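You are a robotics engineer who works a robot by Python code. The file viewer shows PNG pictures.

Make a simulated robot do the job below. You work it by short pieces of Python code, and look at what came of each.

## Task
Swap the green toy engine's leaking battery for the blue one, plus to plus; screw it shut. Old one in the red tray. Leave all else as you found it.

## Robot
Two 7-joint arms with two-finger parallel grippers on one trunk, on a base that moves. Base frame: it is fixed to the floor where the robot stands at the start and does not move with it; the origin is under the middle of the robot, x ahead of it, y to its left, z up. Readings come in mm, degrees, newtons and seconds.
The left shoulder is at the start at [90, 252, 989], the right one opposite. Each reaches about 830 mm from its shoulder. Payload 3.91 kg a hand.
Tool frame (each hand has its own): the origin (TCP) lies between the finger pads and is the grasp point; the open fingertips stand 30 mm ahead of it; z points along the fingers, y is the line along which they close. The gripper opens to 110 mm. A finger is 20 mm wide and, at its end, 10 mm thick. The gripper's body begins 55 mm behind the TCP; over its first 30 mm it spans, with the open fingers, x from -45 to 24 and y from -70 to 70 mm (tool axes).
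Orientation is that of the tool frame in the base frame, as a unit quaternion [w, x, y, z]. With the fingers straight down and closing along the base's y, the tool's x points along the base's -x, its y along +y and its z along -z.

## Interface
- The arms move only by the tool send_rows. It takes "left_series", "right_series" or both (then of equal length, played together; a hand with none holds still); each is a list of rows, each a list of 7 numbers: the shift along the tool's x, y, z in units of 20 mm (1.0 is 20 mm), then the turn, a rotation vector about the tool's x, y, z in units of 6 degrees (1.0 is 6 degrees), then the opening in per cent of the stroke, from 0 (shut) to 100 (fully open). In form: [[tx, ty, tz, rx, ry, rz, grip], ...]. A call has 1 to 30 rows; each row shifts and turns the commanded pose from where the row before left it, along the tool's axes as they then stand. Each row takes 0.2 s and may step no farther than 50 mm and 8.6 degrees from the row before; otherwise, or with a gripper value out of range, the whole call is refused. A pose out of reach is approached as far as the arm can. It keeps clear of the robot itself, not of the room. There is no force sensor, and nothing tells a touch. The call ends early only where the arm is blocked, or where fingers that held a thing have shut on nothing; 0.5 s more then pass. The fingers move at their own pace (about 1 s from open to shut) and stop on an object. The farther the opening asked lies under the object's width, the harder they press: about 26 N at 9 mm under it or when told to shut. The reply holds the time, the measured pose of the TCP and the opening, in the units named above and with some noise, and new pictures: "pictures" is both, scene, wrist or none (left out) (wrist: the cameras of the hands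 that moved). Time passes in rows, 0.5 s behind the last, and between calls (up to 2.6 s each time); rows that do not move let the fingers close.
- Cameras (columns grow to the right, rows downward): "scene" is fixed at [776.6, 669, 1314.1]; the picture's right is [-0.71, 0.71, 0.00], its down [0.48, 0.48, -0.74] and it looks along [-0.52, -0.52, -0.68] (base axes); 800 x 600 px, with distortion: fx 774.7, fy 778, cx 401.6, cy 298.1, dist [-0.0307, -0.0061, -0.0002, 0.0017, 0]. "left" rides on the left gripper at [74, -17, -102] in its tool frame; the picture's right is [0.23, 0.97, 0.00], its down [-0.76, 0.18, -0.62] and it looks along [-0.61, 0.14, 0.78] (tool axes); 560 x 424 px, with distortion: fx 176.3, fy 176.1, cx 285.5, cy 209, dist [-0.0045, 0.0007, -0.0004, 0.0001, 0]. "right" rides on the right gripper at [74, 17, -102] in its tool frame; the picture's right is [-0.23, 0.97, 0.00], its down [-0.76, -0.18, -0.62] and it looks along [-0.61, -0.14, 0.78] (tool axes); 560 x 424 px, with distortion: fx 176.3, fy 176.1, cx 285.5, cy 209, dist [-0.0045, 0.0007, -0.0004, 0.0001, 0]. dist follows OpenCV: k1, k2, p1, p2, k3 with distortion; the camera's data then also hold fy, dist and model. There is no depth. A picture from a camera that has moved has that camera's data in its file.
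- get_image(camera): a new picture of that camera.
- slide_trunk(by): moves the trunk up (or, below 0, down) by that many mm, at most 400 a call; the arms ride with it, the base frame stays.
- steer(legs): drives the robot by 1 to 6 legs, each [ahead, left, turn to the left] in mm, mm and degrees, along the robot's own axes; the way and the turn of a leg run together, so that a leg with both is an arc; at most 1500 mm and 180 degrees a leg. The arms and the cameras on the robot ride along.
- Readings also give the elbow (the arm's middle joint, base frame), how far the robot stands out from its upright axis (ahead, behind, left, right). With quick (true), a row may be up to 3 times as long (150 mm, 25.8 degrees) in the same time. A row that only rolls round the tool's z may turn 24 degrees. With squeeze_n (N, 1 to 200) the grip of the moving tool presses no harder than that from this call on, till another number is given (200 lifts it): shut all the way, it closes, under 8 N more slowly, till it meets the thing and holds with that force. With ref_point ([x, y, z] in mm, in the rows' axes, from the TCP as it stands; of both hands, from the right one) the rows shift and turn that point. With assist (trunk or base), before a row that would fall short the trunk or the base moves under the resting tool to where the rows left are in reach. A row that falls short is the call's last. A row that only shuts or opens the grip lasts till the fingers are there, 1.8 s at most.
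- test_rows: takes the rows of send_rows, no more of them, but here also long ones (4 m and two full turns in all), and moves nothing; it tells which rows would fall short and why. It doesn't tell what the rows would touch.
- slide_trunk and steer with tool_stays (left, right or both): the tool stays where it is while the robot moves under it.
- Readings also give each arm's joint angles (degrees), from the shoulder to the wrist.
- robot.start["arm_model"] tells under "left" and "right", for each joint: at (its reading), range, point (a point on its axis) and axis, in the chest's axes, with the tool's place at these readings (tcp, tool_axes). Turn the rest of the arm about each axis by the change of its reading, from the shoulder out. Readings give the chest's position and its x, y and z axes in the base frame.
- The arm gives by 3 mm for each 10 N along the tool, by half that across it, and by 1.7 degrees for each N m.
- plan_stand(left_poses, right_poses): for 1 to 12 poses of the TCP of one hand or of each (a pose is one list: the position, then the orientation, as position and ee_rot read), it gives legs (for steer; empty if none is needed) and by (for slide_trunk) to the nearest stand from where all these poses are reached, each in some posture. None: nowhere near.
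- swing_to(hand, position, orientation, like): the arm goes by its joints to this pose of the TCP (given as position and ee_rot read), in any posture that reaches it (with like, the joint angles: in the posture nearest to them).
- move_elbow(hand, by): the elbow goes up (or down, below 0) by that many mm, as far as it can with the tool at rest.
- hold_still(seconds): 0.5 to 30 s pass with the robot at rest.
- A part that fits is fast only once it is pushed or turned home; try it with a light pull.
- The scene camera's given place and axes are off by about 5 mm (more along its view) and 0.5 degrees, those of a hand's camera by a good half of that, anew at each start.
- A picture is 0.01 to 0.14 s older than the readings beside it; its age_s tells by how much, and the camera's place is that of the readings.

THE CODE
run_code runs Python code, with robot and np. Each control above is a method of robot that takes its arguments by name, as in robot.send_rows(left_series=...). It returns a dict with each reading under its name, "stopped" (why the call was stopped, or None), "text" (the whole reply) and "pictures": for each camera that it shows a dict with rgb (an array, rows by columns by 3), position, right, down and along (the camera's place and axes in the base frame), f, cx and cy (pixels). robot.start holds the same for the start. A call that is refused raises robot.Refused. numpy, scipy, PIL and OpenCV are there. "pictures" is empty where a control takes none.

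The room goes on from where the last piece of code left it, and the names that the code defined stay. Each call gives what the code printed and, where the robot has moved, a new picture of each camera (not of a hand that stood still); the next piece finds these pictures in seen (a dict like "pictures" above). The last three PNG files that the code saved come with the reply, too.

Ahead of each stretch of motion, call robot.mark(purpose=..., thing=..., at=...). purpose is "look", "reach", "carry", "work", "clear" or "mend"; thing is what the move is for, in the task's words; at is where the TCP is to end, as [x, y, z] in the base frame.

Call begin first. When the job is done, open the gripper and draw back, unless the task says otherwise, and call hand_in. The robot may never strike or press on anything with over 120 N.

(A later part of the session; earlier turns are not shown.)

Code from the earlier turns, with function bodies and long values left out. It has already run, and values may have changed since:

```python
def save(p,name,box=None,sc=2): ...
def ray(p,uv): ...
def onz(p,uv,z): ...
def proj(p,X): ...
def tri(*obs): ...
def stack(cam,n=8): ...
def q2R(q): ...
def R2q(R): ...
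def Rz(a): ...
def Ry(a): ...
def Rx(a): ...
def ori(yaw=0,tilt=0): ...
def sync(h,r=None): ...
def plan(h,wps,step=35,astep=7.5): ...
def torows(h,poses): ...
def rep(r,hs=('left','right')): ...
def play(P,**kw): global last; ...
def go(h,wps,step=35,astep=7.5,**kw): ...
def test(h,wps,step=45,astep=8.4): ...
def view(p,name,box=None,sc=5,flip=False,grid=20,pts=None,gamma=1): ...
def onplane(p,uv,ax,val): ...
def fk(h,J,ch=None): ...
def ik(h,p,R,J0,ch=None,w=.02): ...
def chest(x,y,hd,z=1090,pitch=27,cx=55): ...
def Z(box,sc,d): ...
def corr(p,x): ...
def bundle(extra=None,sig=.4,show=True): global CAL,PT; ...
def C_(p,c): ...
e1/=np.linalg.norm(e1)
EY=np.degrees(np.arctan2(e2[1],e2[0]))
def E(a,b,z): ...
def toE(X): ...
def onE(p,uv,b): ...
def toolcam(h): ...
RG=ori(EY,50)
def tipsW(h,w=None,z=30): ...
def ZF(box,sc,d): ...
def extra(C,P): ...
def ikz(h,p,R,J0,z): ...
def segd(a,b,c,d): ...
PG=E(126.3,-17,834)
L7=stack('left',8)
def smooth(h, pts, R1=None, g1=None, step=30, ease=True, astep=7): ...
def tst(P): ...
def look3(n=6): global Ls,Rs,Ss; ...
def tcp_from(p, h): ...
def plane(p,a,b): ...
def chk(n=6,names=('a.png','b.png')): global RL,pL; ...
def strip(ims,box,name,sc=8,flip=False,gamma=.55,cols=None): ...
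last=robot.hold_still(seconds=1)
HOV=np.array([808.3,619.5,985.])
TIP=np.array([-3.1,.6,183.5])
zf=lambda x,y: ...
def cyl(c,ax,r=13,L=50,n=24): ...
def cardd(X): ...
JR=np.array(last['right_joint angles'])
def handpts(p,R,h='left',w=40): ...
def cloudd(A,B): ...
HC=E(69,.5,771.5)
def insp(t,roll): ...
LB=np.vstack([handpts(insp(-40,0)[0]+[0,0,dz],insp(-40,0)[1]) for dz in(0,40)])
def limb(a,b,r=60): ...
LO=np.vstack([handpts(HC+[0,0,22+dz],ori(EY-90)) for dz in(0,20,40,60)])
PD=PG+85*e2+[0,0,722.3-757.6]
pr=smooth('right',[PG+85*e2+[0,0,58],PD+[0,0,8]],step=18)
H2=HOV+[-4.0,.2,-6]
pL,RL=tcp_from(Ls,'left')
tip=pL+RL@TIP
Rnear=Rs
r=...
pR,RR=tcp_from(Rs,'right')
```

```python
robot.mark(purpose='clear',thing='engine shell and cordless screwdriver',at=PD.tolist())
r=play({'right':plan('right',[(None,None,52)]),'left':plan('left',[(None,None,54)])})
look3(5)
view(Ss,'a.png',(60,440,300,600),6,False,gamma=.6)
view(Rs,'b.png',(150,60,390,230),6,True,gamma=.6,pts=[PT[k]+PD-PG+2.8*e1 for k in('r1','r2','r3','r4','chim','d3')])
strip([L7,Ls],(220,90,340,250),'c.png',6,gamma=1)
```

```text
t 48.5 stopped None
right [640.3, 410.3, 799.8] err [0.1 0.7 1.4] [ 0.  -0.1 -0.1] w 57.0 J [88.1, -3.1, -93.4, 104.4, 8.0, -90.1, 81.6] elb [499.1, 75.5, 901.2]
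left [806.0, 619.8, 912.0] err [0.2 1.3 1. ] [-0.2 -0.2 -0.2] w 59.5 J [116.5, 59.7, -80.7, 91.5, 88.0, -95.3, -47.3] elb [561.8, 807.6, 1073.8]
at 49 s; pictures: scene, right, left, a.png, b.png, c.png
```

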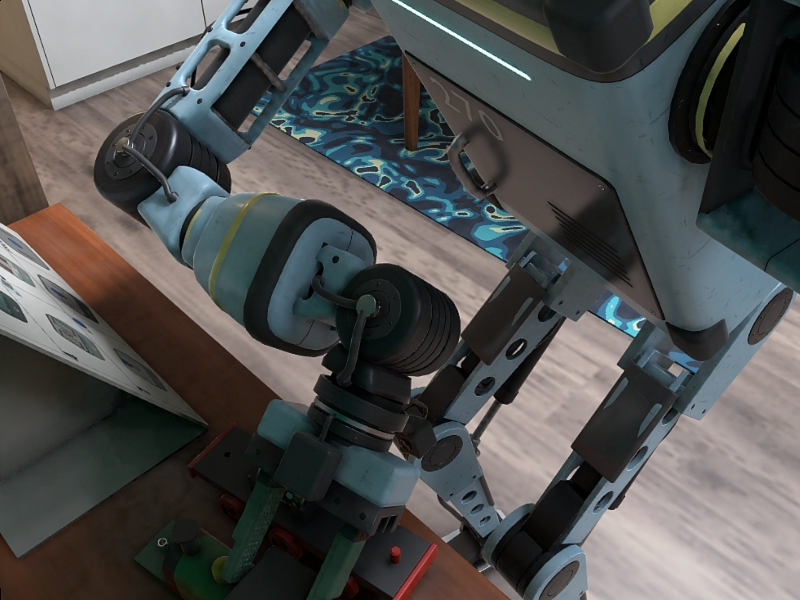

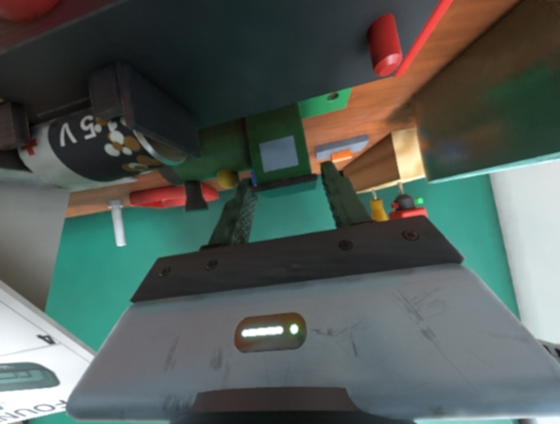

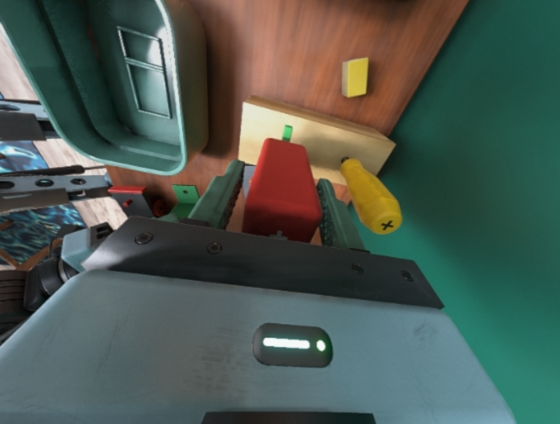

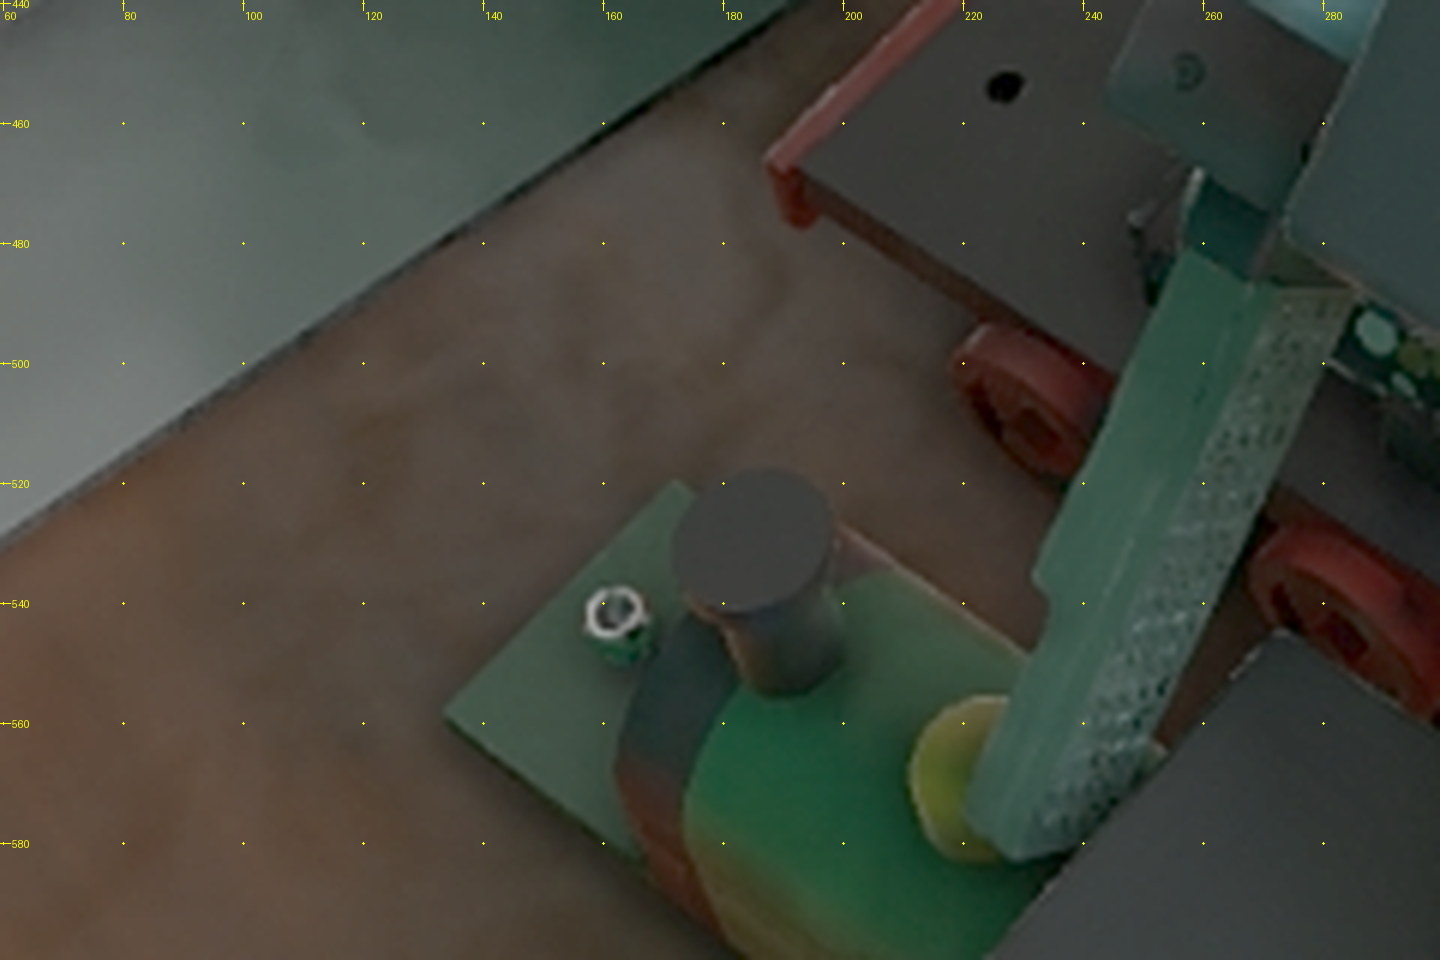

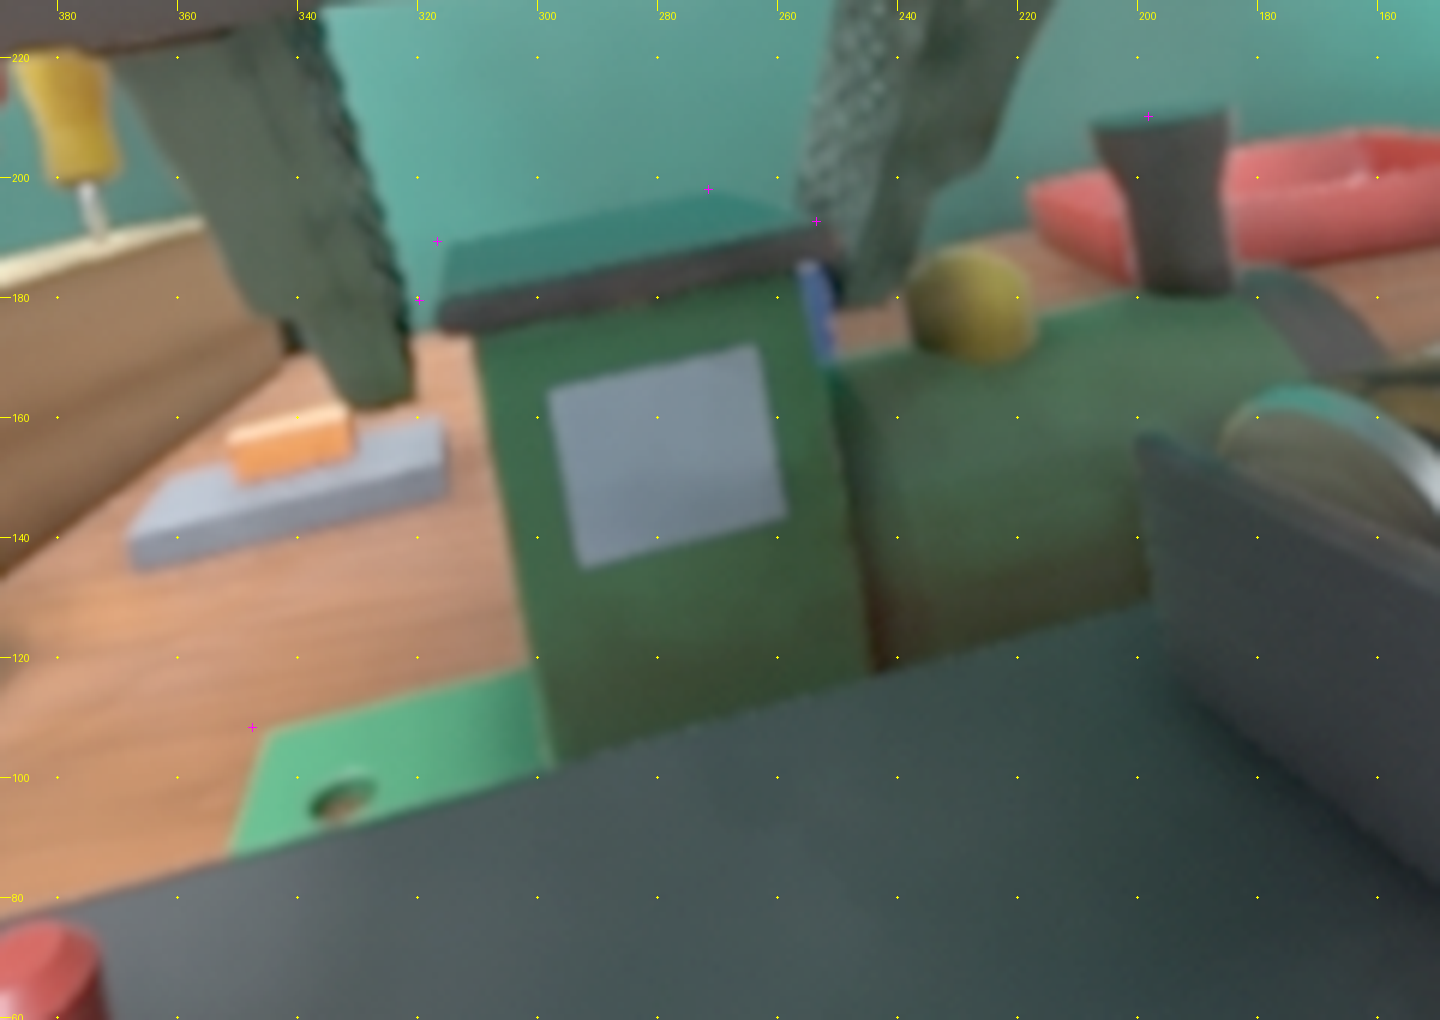

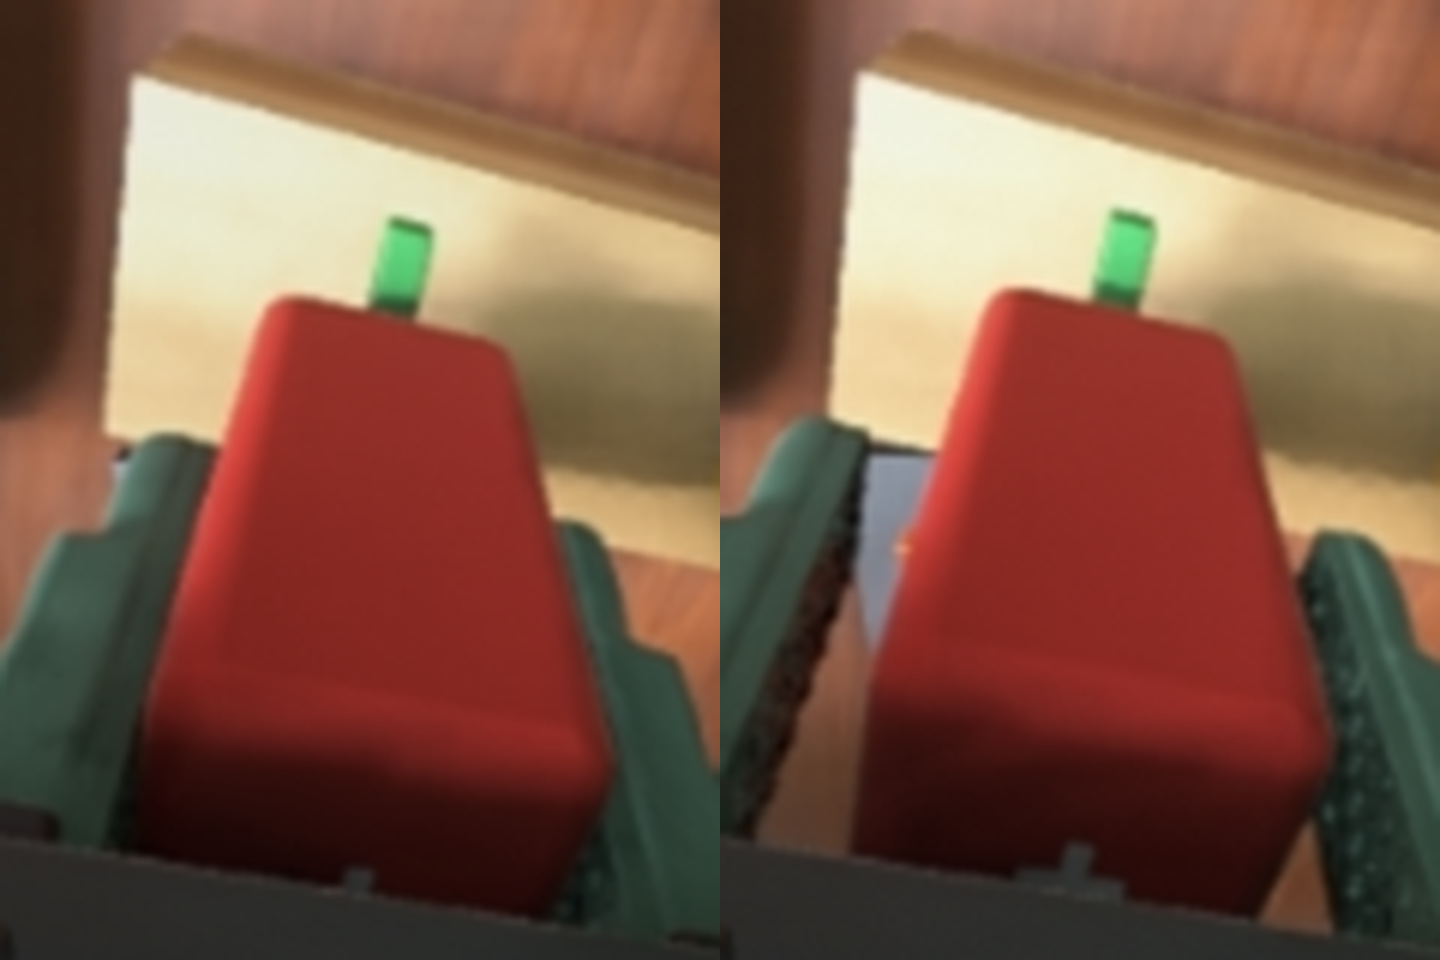

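```python
Sshell=Ss
RW=E(160,-85,790)
pr=smooth('right',[E(127,60,850),E(127,-75,850),RW],step=32)
P0s=np.array([805.7,687,846.3])
pl=plan('left',[([806,680,897],ori(-90,20),54,20),(P0s,ori(-90,40),0,13)])
print([toE(p[0]) for p in pr],len(pl))
robot.mark(purpose='reach',thing="cordless screwdriver's direction slide",at=P0s.tolist())
r=play({'right':pr,'left':pl})
look3(5);pL,RL=tcp_from(Ls,'left')
view(Ss,'a.png',(170,420,450,600),5,False,gamma=.6,pts=cyl(HC+.8*e1,e1,L=48))
view(Rs,'b.png',(70,0,450,230),4,True,gamma=.6)
view(Ls,'c.png',(220,110,350,240),9,True,gamma=.8,pts=[[805.5+x,649.6,832+z] for x in(-4,4) for z in(-4,4)]+[pL+RL@[x,y,30] for x in(-10,10) for y in(-10,10)],grid=10)
```

```text
[array([126.5,  64.7, 811.5]), array([126.7,  56.8, 826.1]), array([126.9,  40.4, 840. ]), array([127. ,  15.2, 848.3]), array([127.1, -14.4, 849.8]), array([130.1, -43.4, 844.4]), array([137.3, -65.1, 831.2]), array([146. , -76.9, 815.4]), array([153.6, -82.4, 801.6]), array([160., -85., 790.])] 8
t 51.0 stopped None
right [482.7, 414.6, 791.3] err [-0.9  0.1  1.3] [ 0.  -0.1 -0.1] w 57.0 J [80.2, -8.7, -107.1, 120.5, -1.2, -112.5, 92.4] elb [468.7, 109.4, 863.7]
left [805.7, 688.0, 847.5] err [0.  1.  1.2] [ 0.3  0.  -0. ] w 0.0 J [96.6, 70.9, -72.3, 73.6, 124.0, -75.7, -84.4] elb [502.3, 852.1, 1039.0]
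at 51 s; pictures: scene, right, left, a.png, b.png, c.png
```

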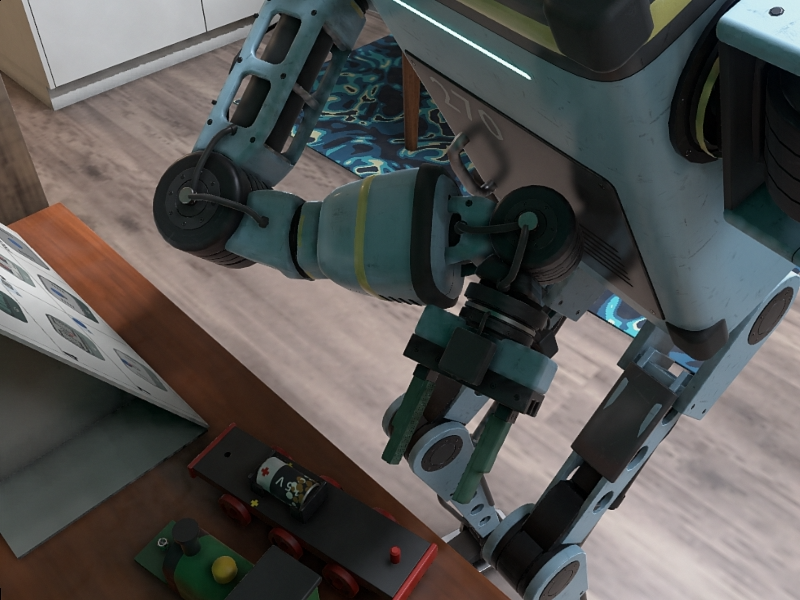

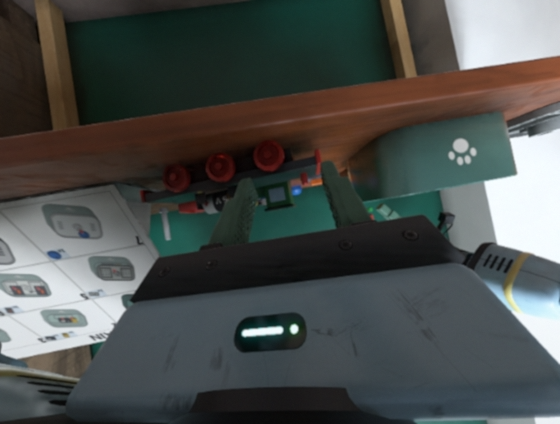

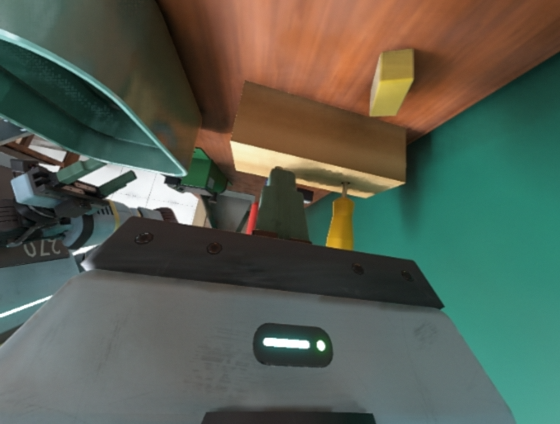

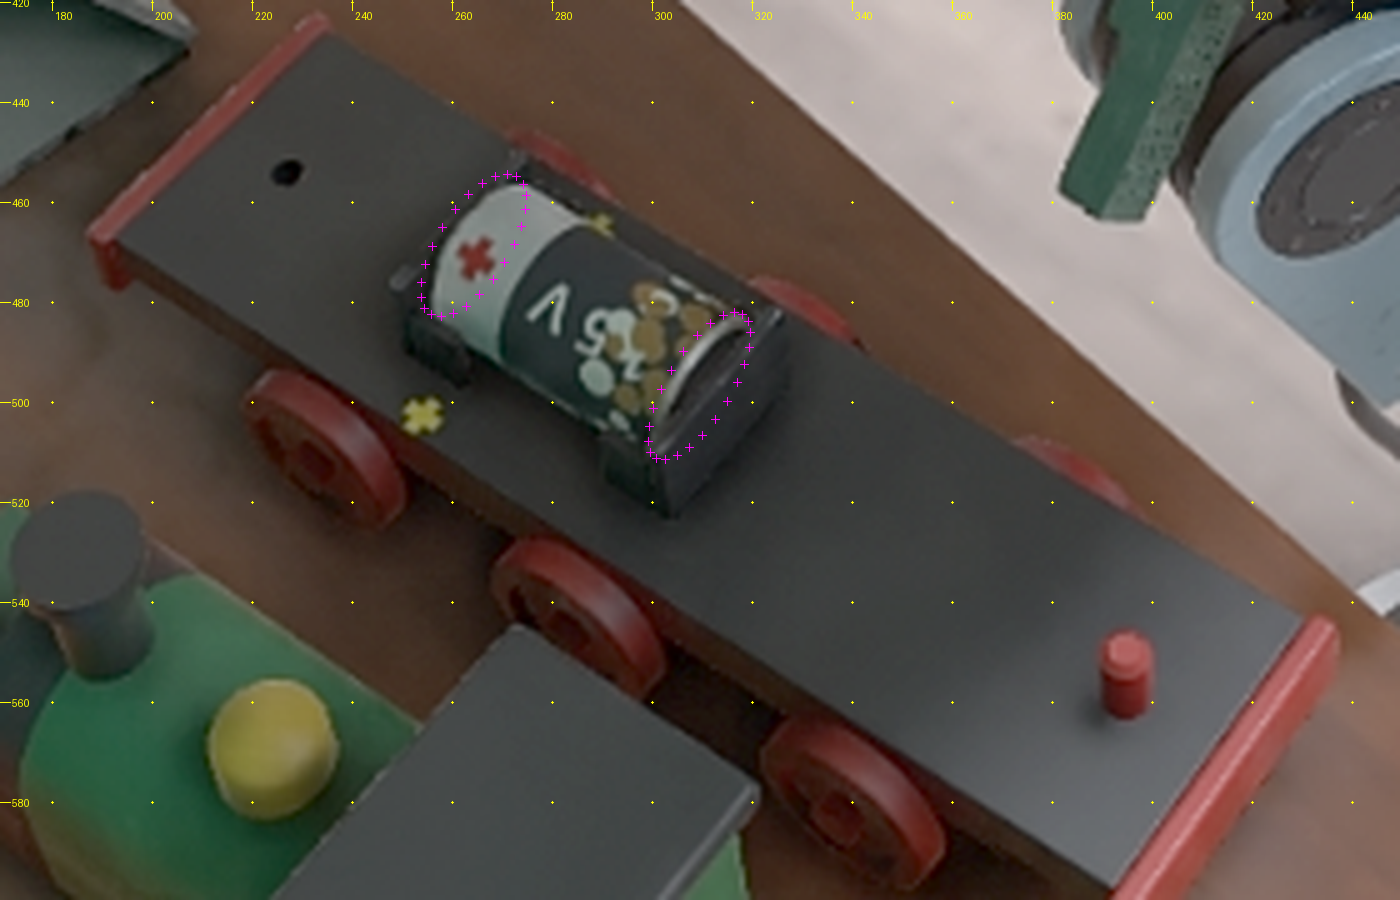

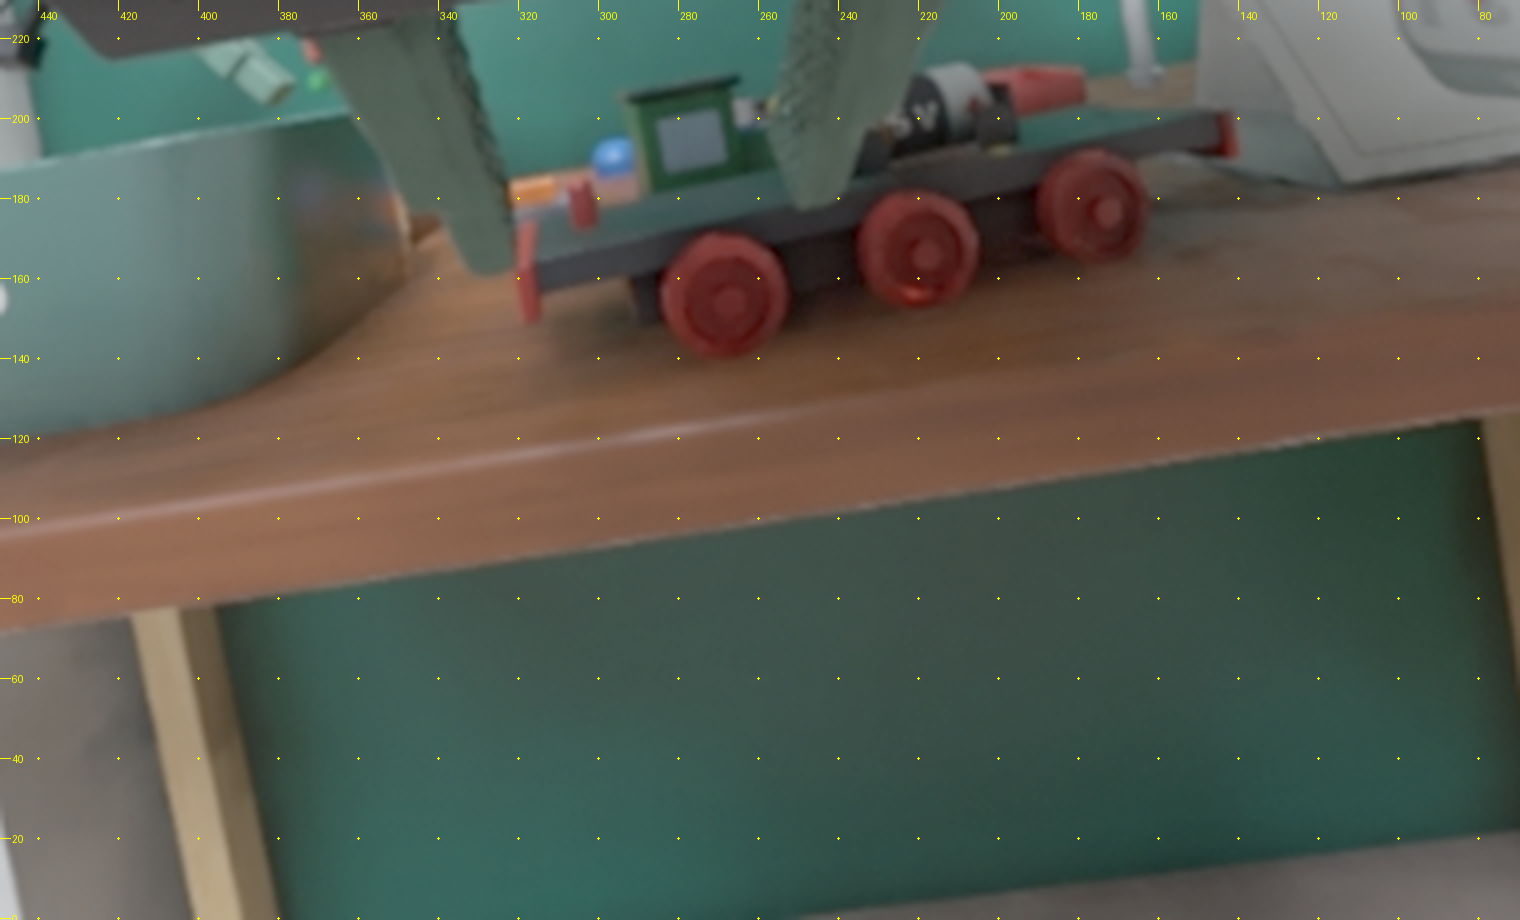

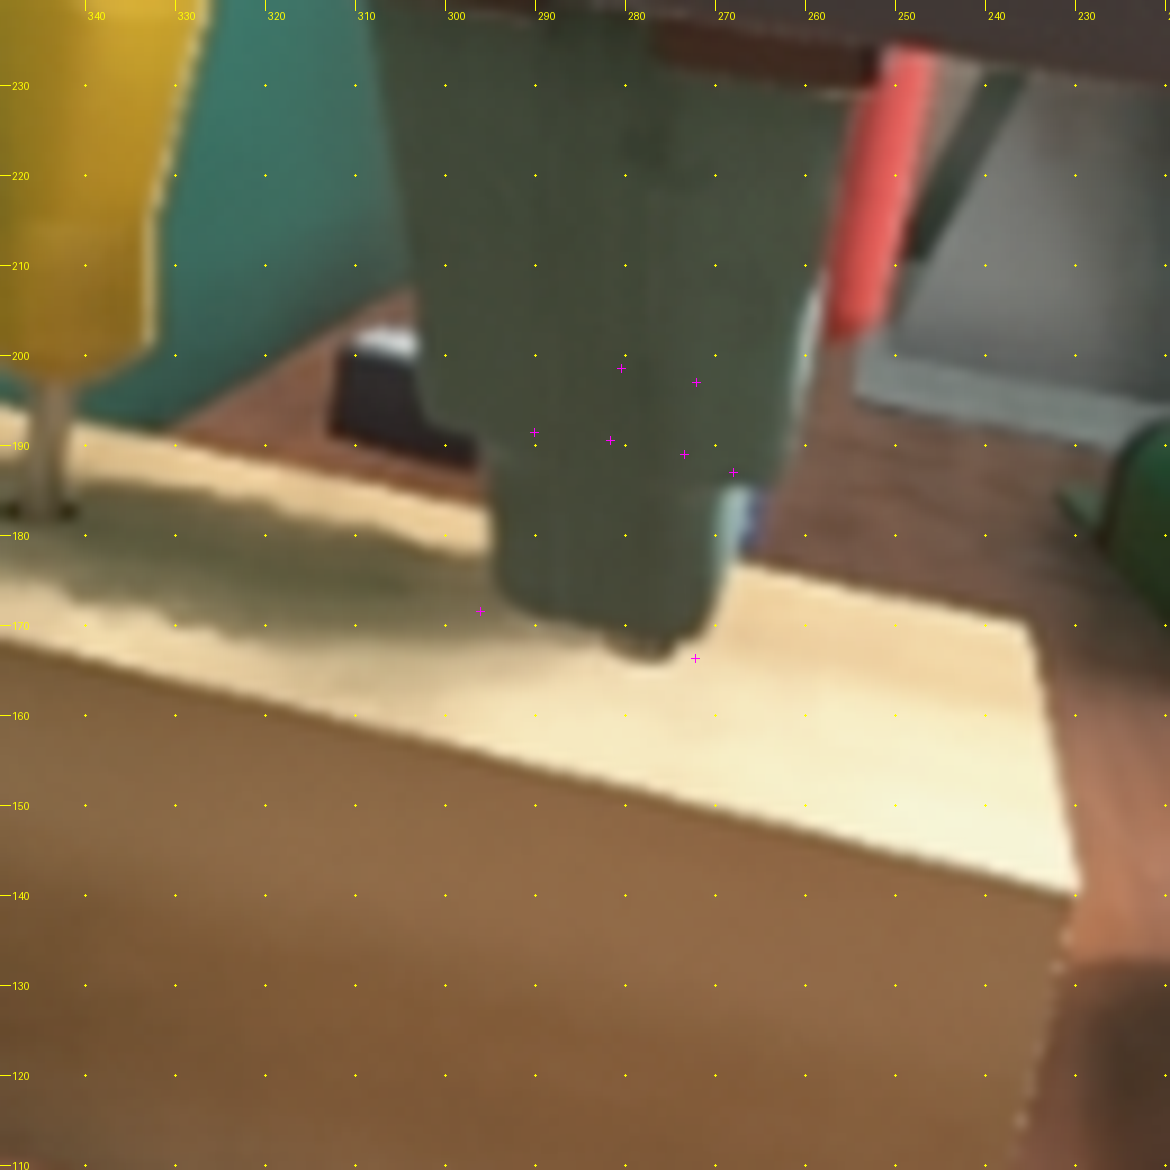

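```python
Sopen=Ss;Rsl0=Rs;Lsl0=Ls
edge=pL+RL@[-10,0,30];print(edge)
view(Rs,'b.png',(355,190,405,230),24,True,gamma=.8,grid=10,pts=[[805.5,y,832+z] for y in(649.6,640) for z in(-4,4)]+[pL+RL@[x,0,30] for x in(-10,10)])
```

```text
[805.646 661.745 831.048]
at 51 s; pictures: b.png
```

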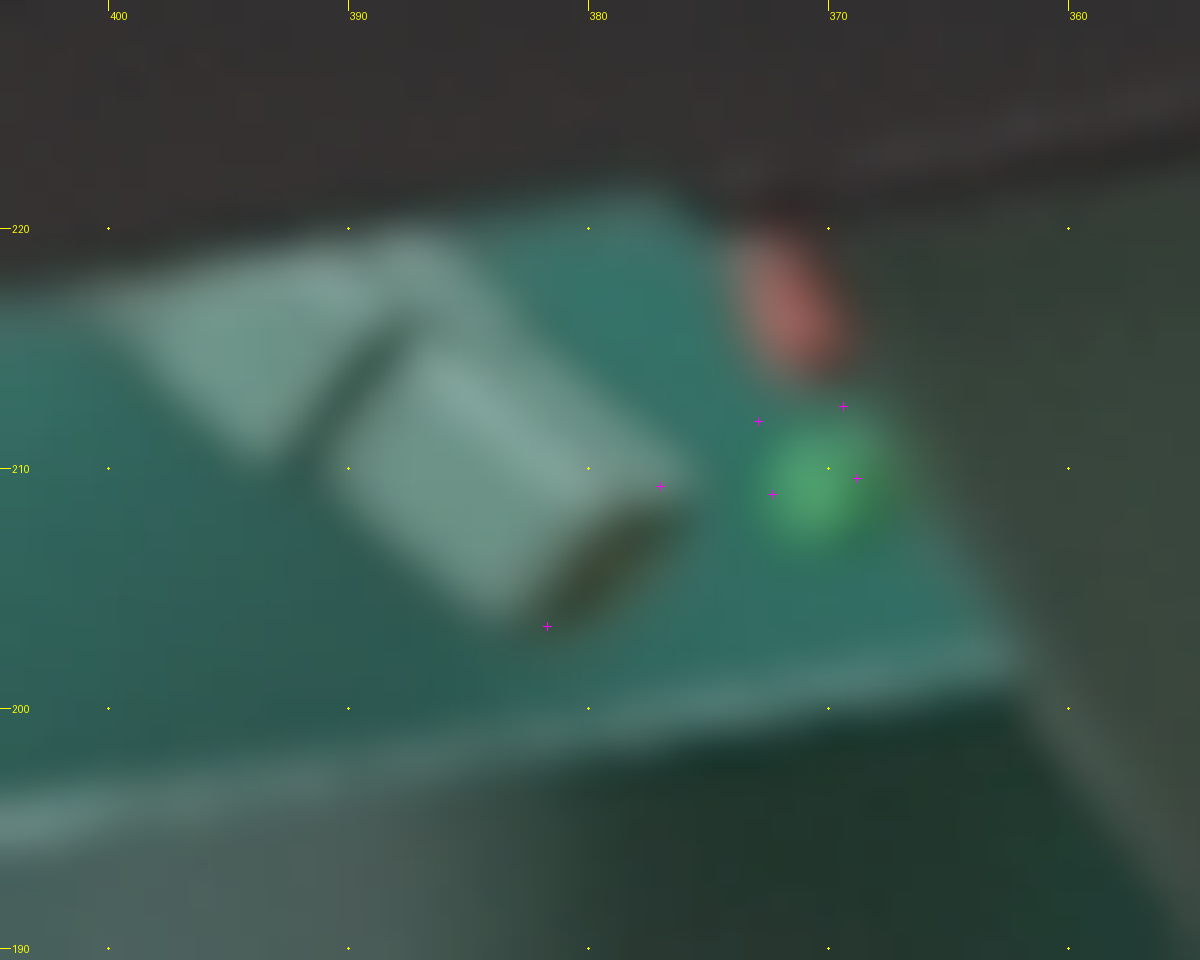

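```python
robot.mark(purpose='work',thing="cordless screwdriver's direction slide: set to tighten",at=(P0s+[0,-24.5,-3]).tolist())
r=go('left',[(P0s+[0,-8,-3],None,None,5),(P0s+[0,-24.5,-3],None,None,3.3)])
look3(5);pL,RL=tcp_from(Ls,'left');print(pL+RL@[-10,0,30])
strip([Rsl0,Rs],(355,190,405,230),'a.png',15,True,gamma=.8)
strip([Lsl0,Ls],(220,130,350,250),'b.png',6,True,gamma=.8)
```

```text
t 52.7 stopped None
left [807.2, 663.7, 842.9] err [ 1.5  1.2 -0.4] [ 0.4 -0.1  0. ] w 0.0 J [96.0, 69.8, -72.1, 76.8, 122.6, -73.1, -81.2] elb [506.8, 847.2, 1032.6]
[807.122 636.482 825.25 ]
at 53 s; pictures: scene, left, a.png, b.png
```

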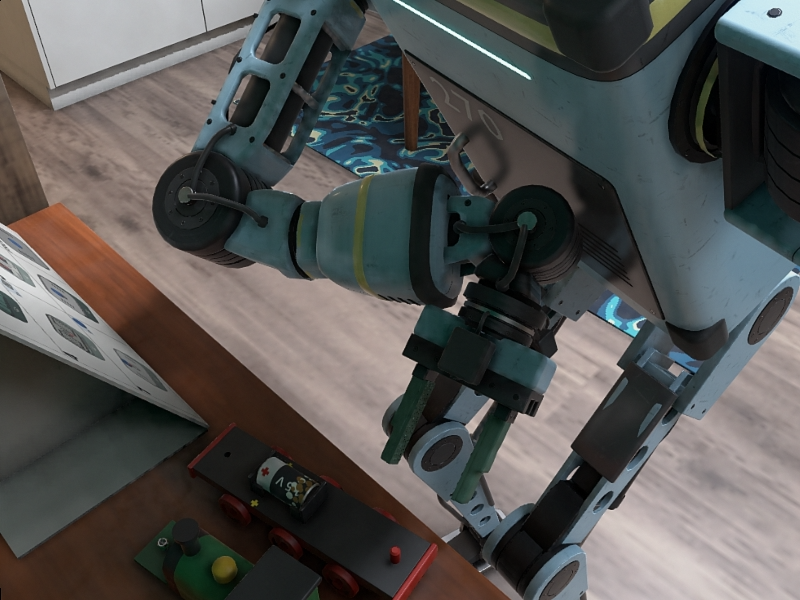

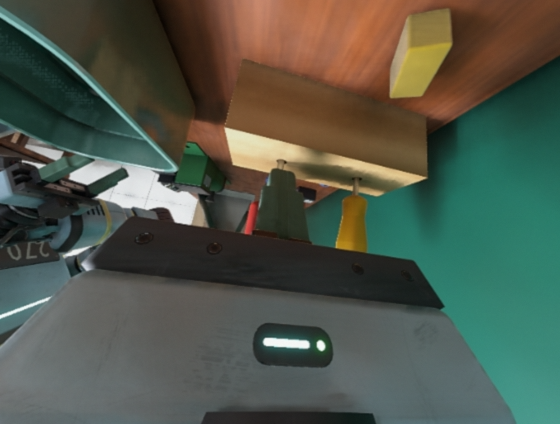

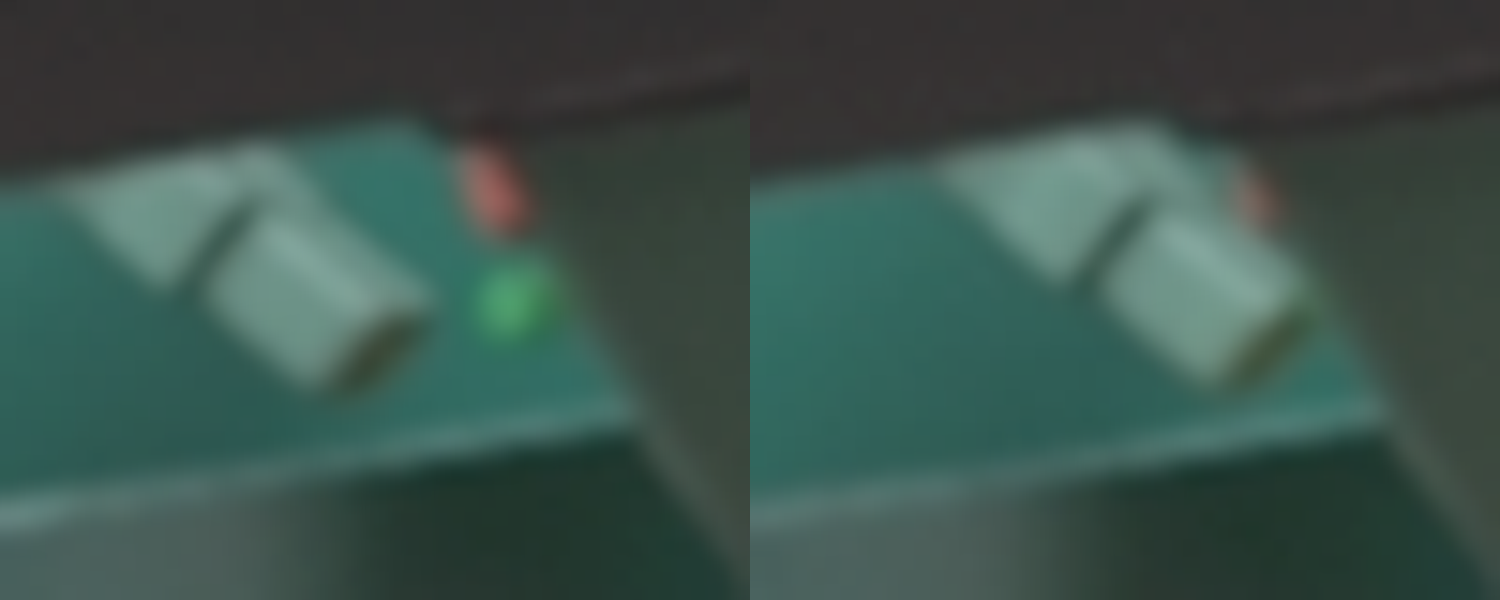

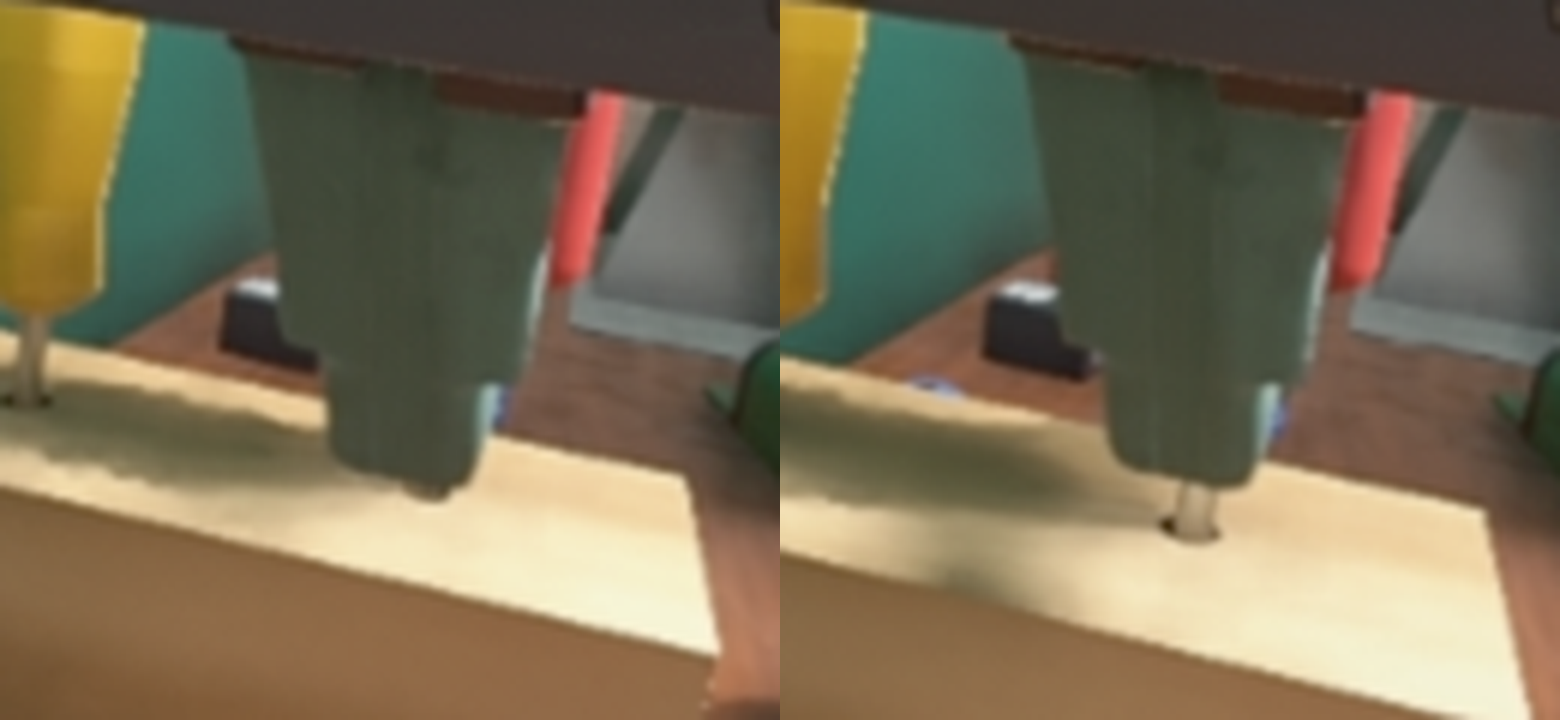

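```python
RB=ori(EY-90);PB=E(69,.5,794.5)
robot.mark(purpose='reach',thing='leaking battery in the engine',at=PB.tolist())
r=go('left',[([803,698,855],ori(-90,36),37,12)])
look3(4);Lsl1=Ls
strip([Rsl0,Rs],(355,190,405,230),'a.png',15,True,gamma=.8)
view(Ls,'b.png',(220,130,350,250),8,True,gamma=.8,pts=[[805.5,y,829] for y in(649,638)])
pl=smooth('left',[[650,700,925],E(69,.5,900),PB+[0,0,38]],RB,37,step=40)
print([p[0].round(0) for p in pl]);tst({'left':pl})
DB=np.array([[806+x,618+y,z] for x in(-21,21) for y in(-21,0,21) for z in np.linspace(840,948,8)])
print([cloudd(handpts(p[0],p[1]),DB) for p in pl])
```

```text
t 53.9 stopped None
left [803.5, 698.4, 855.8] err [0.5 0.4 0.8] [0.1 0.2 0.2] w 41.0 J [99.1, 71.9, -73.7, 75.0, 120.6, -77.2, -82.1] elb [499.3, 854.8, 1044.1]
[array([787., 698., 862.]), array([770., 696., 870.]), array([751., 693., 878.]), array([730., 686., 887.]), array([706., 674., 896.]), array([681., 655., 904.]), array([658., 629., 910.]), array([640., 596., 914.]), array([626., 559., 914.]), array([617., 521., 913.]), array([610., 483., 909.]), array([604., 449., 904.]), array([598., 418., 897.]), array([594., 391., 889.]), array([590., 370., 878.]), array([587., 354., 865.]), array([585., 344., 849.]), array([584., 341., 832.])]
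every row is in reach
[np.float64(35.0), np.float64(38.0), np.float64(30.0), np.float64(34.0), np.float64(46.0), np.float64(50.0), np.float64(68.0), np.float64(86.0), np.float64(101.0), np.float64(115.0), np.float64(137.0), np.float64(163.0), np.float64(189.0), np.float64(213.0), np.float64(233.0), np.float64(249.0), np.float64(260.0), np.float64(264.0)]
at 54 s; pictures: scene, left, a.png, b.png
```

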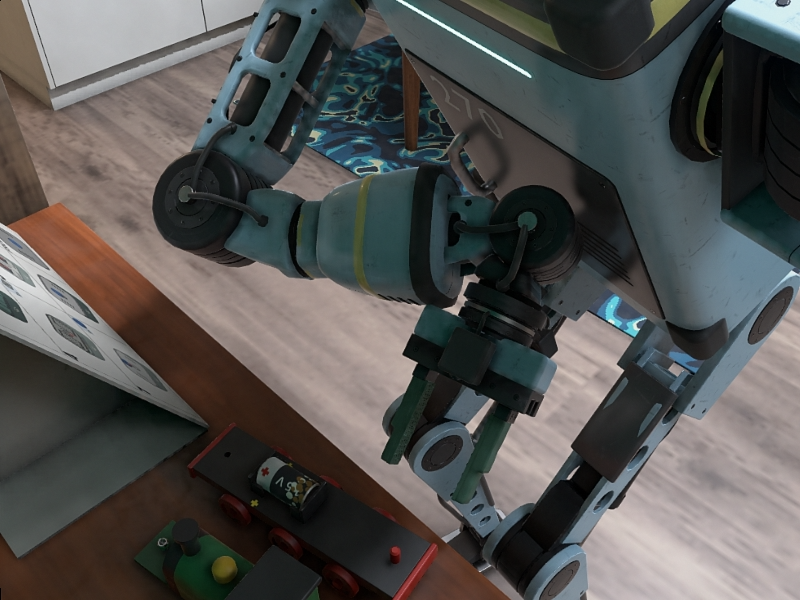

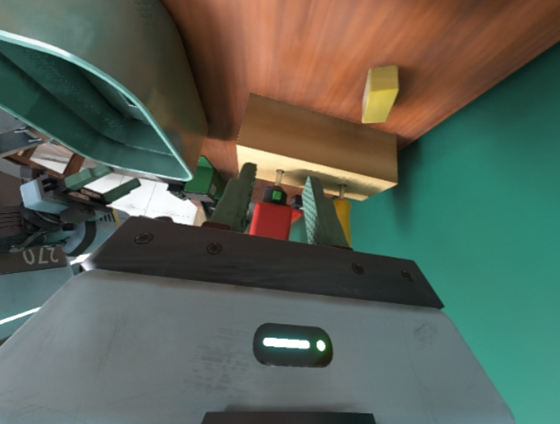

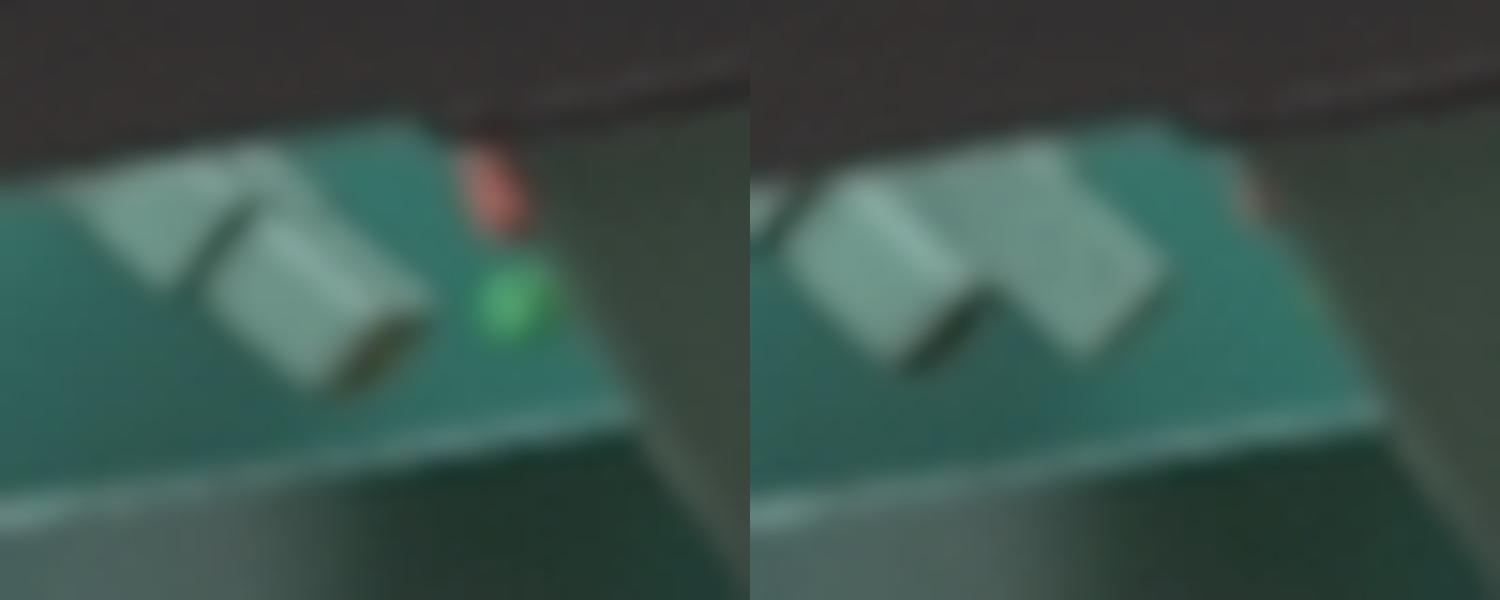

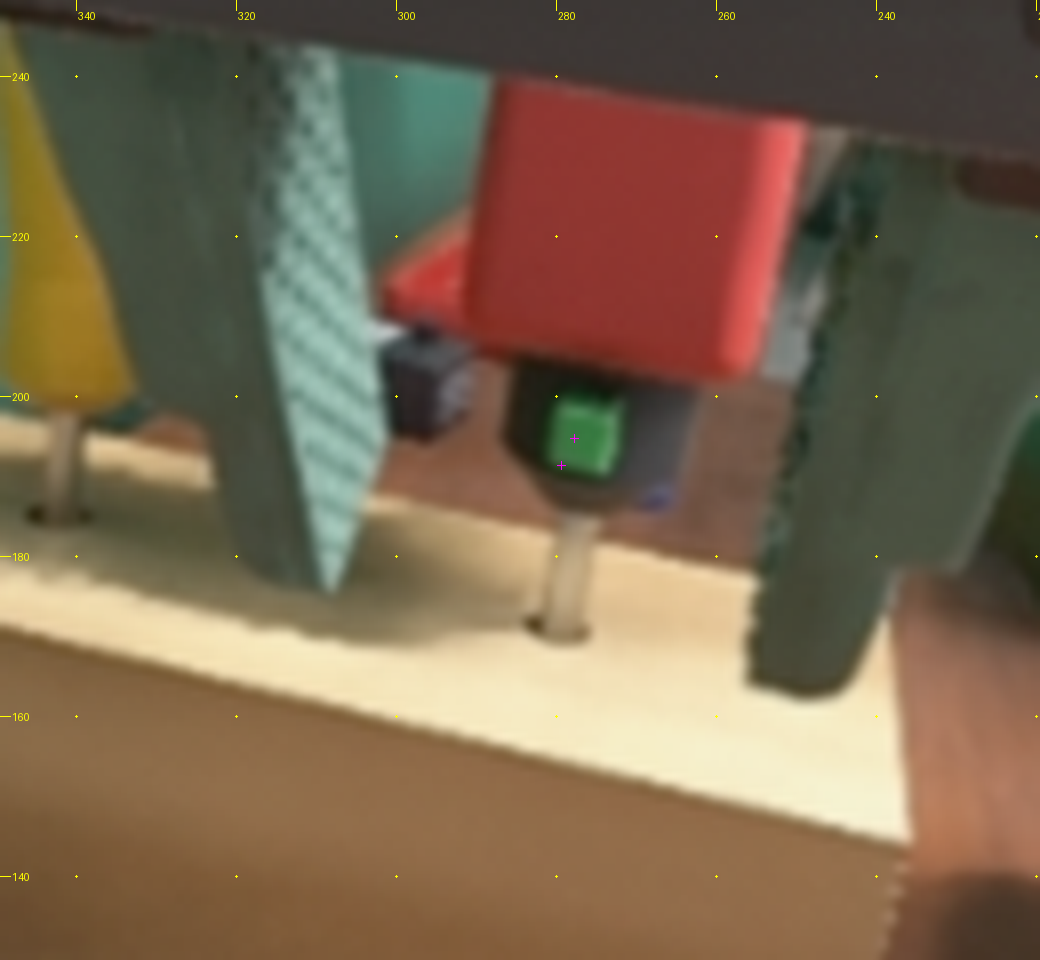

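```python
r=play({'left':pl});rep(last)
look3(6);pL,RL=tcp_from(Ls,'left');print(toE(pL));Lold=Ls
view(Ls,'a.png',(210,70,360,220),8,False,gamma=.6,grid=10,pts=cyl(E(71,.5,771.5),e1,L=46.5)+[E(.4,.5,757.6),E(175.4,.5,770.6)])
view(Rs,'b.png',(150,150,300,250),9,True,gamma=.6)
```

```text
t 57.9 stopped None
left [584.0, 341.5, 832.9] err [-0.4  0.7  0.4] [ 0.  -0.2  0.1] w 41.0 J [106.9, 27.9, -86.8, 122.4, 77.7, -93.8, 25.9] elb [636.8, 648.2, 1006.7]
t 57.9 stopped None
left [584.0, 341.5, 832.9] err [-0.4  0.7  0.4] [ 0.  -0.2  0.1] w 41.0 J [106.9, 27.9, -86.8, 122.4, 77.7, -93.8, 25.9] elb [636.8, 648.2, 1006.7]
right [483.2, 414.7, 791.1] err [-0.4  0.2  1.1] [ 0.  -0.1 -0.1] w 57.0 J [80.3, -8.6, -107.0, 120.6, -1.1, -112.5, 92.3] elb [471.3, 116.3, 864.9]
[ 70.1   1.4 833.6]
at 58 s; pictures: scene, left, a.png, b.png
```

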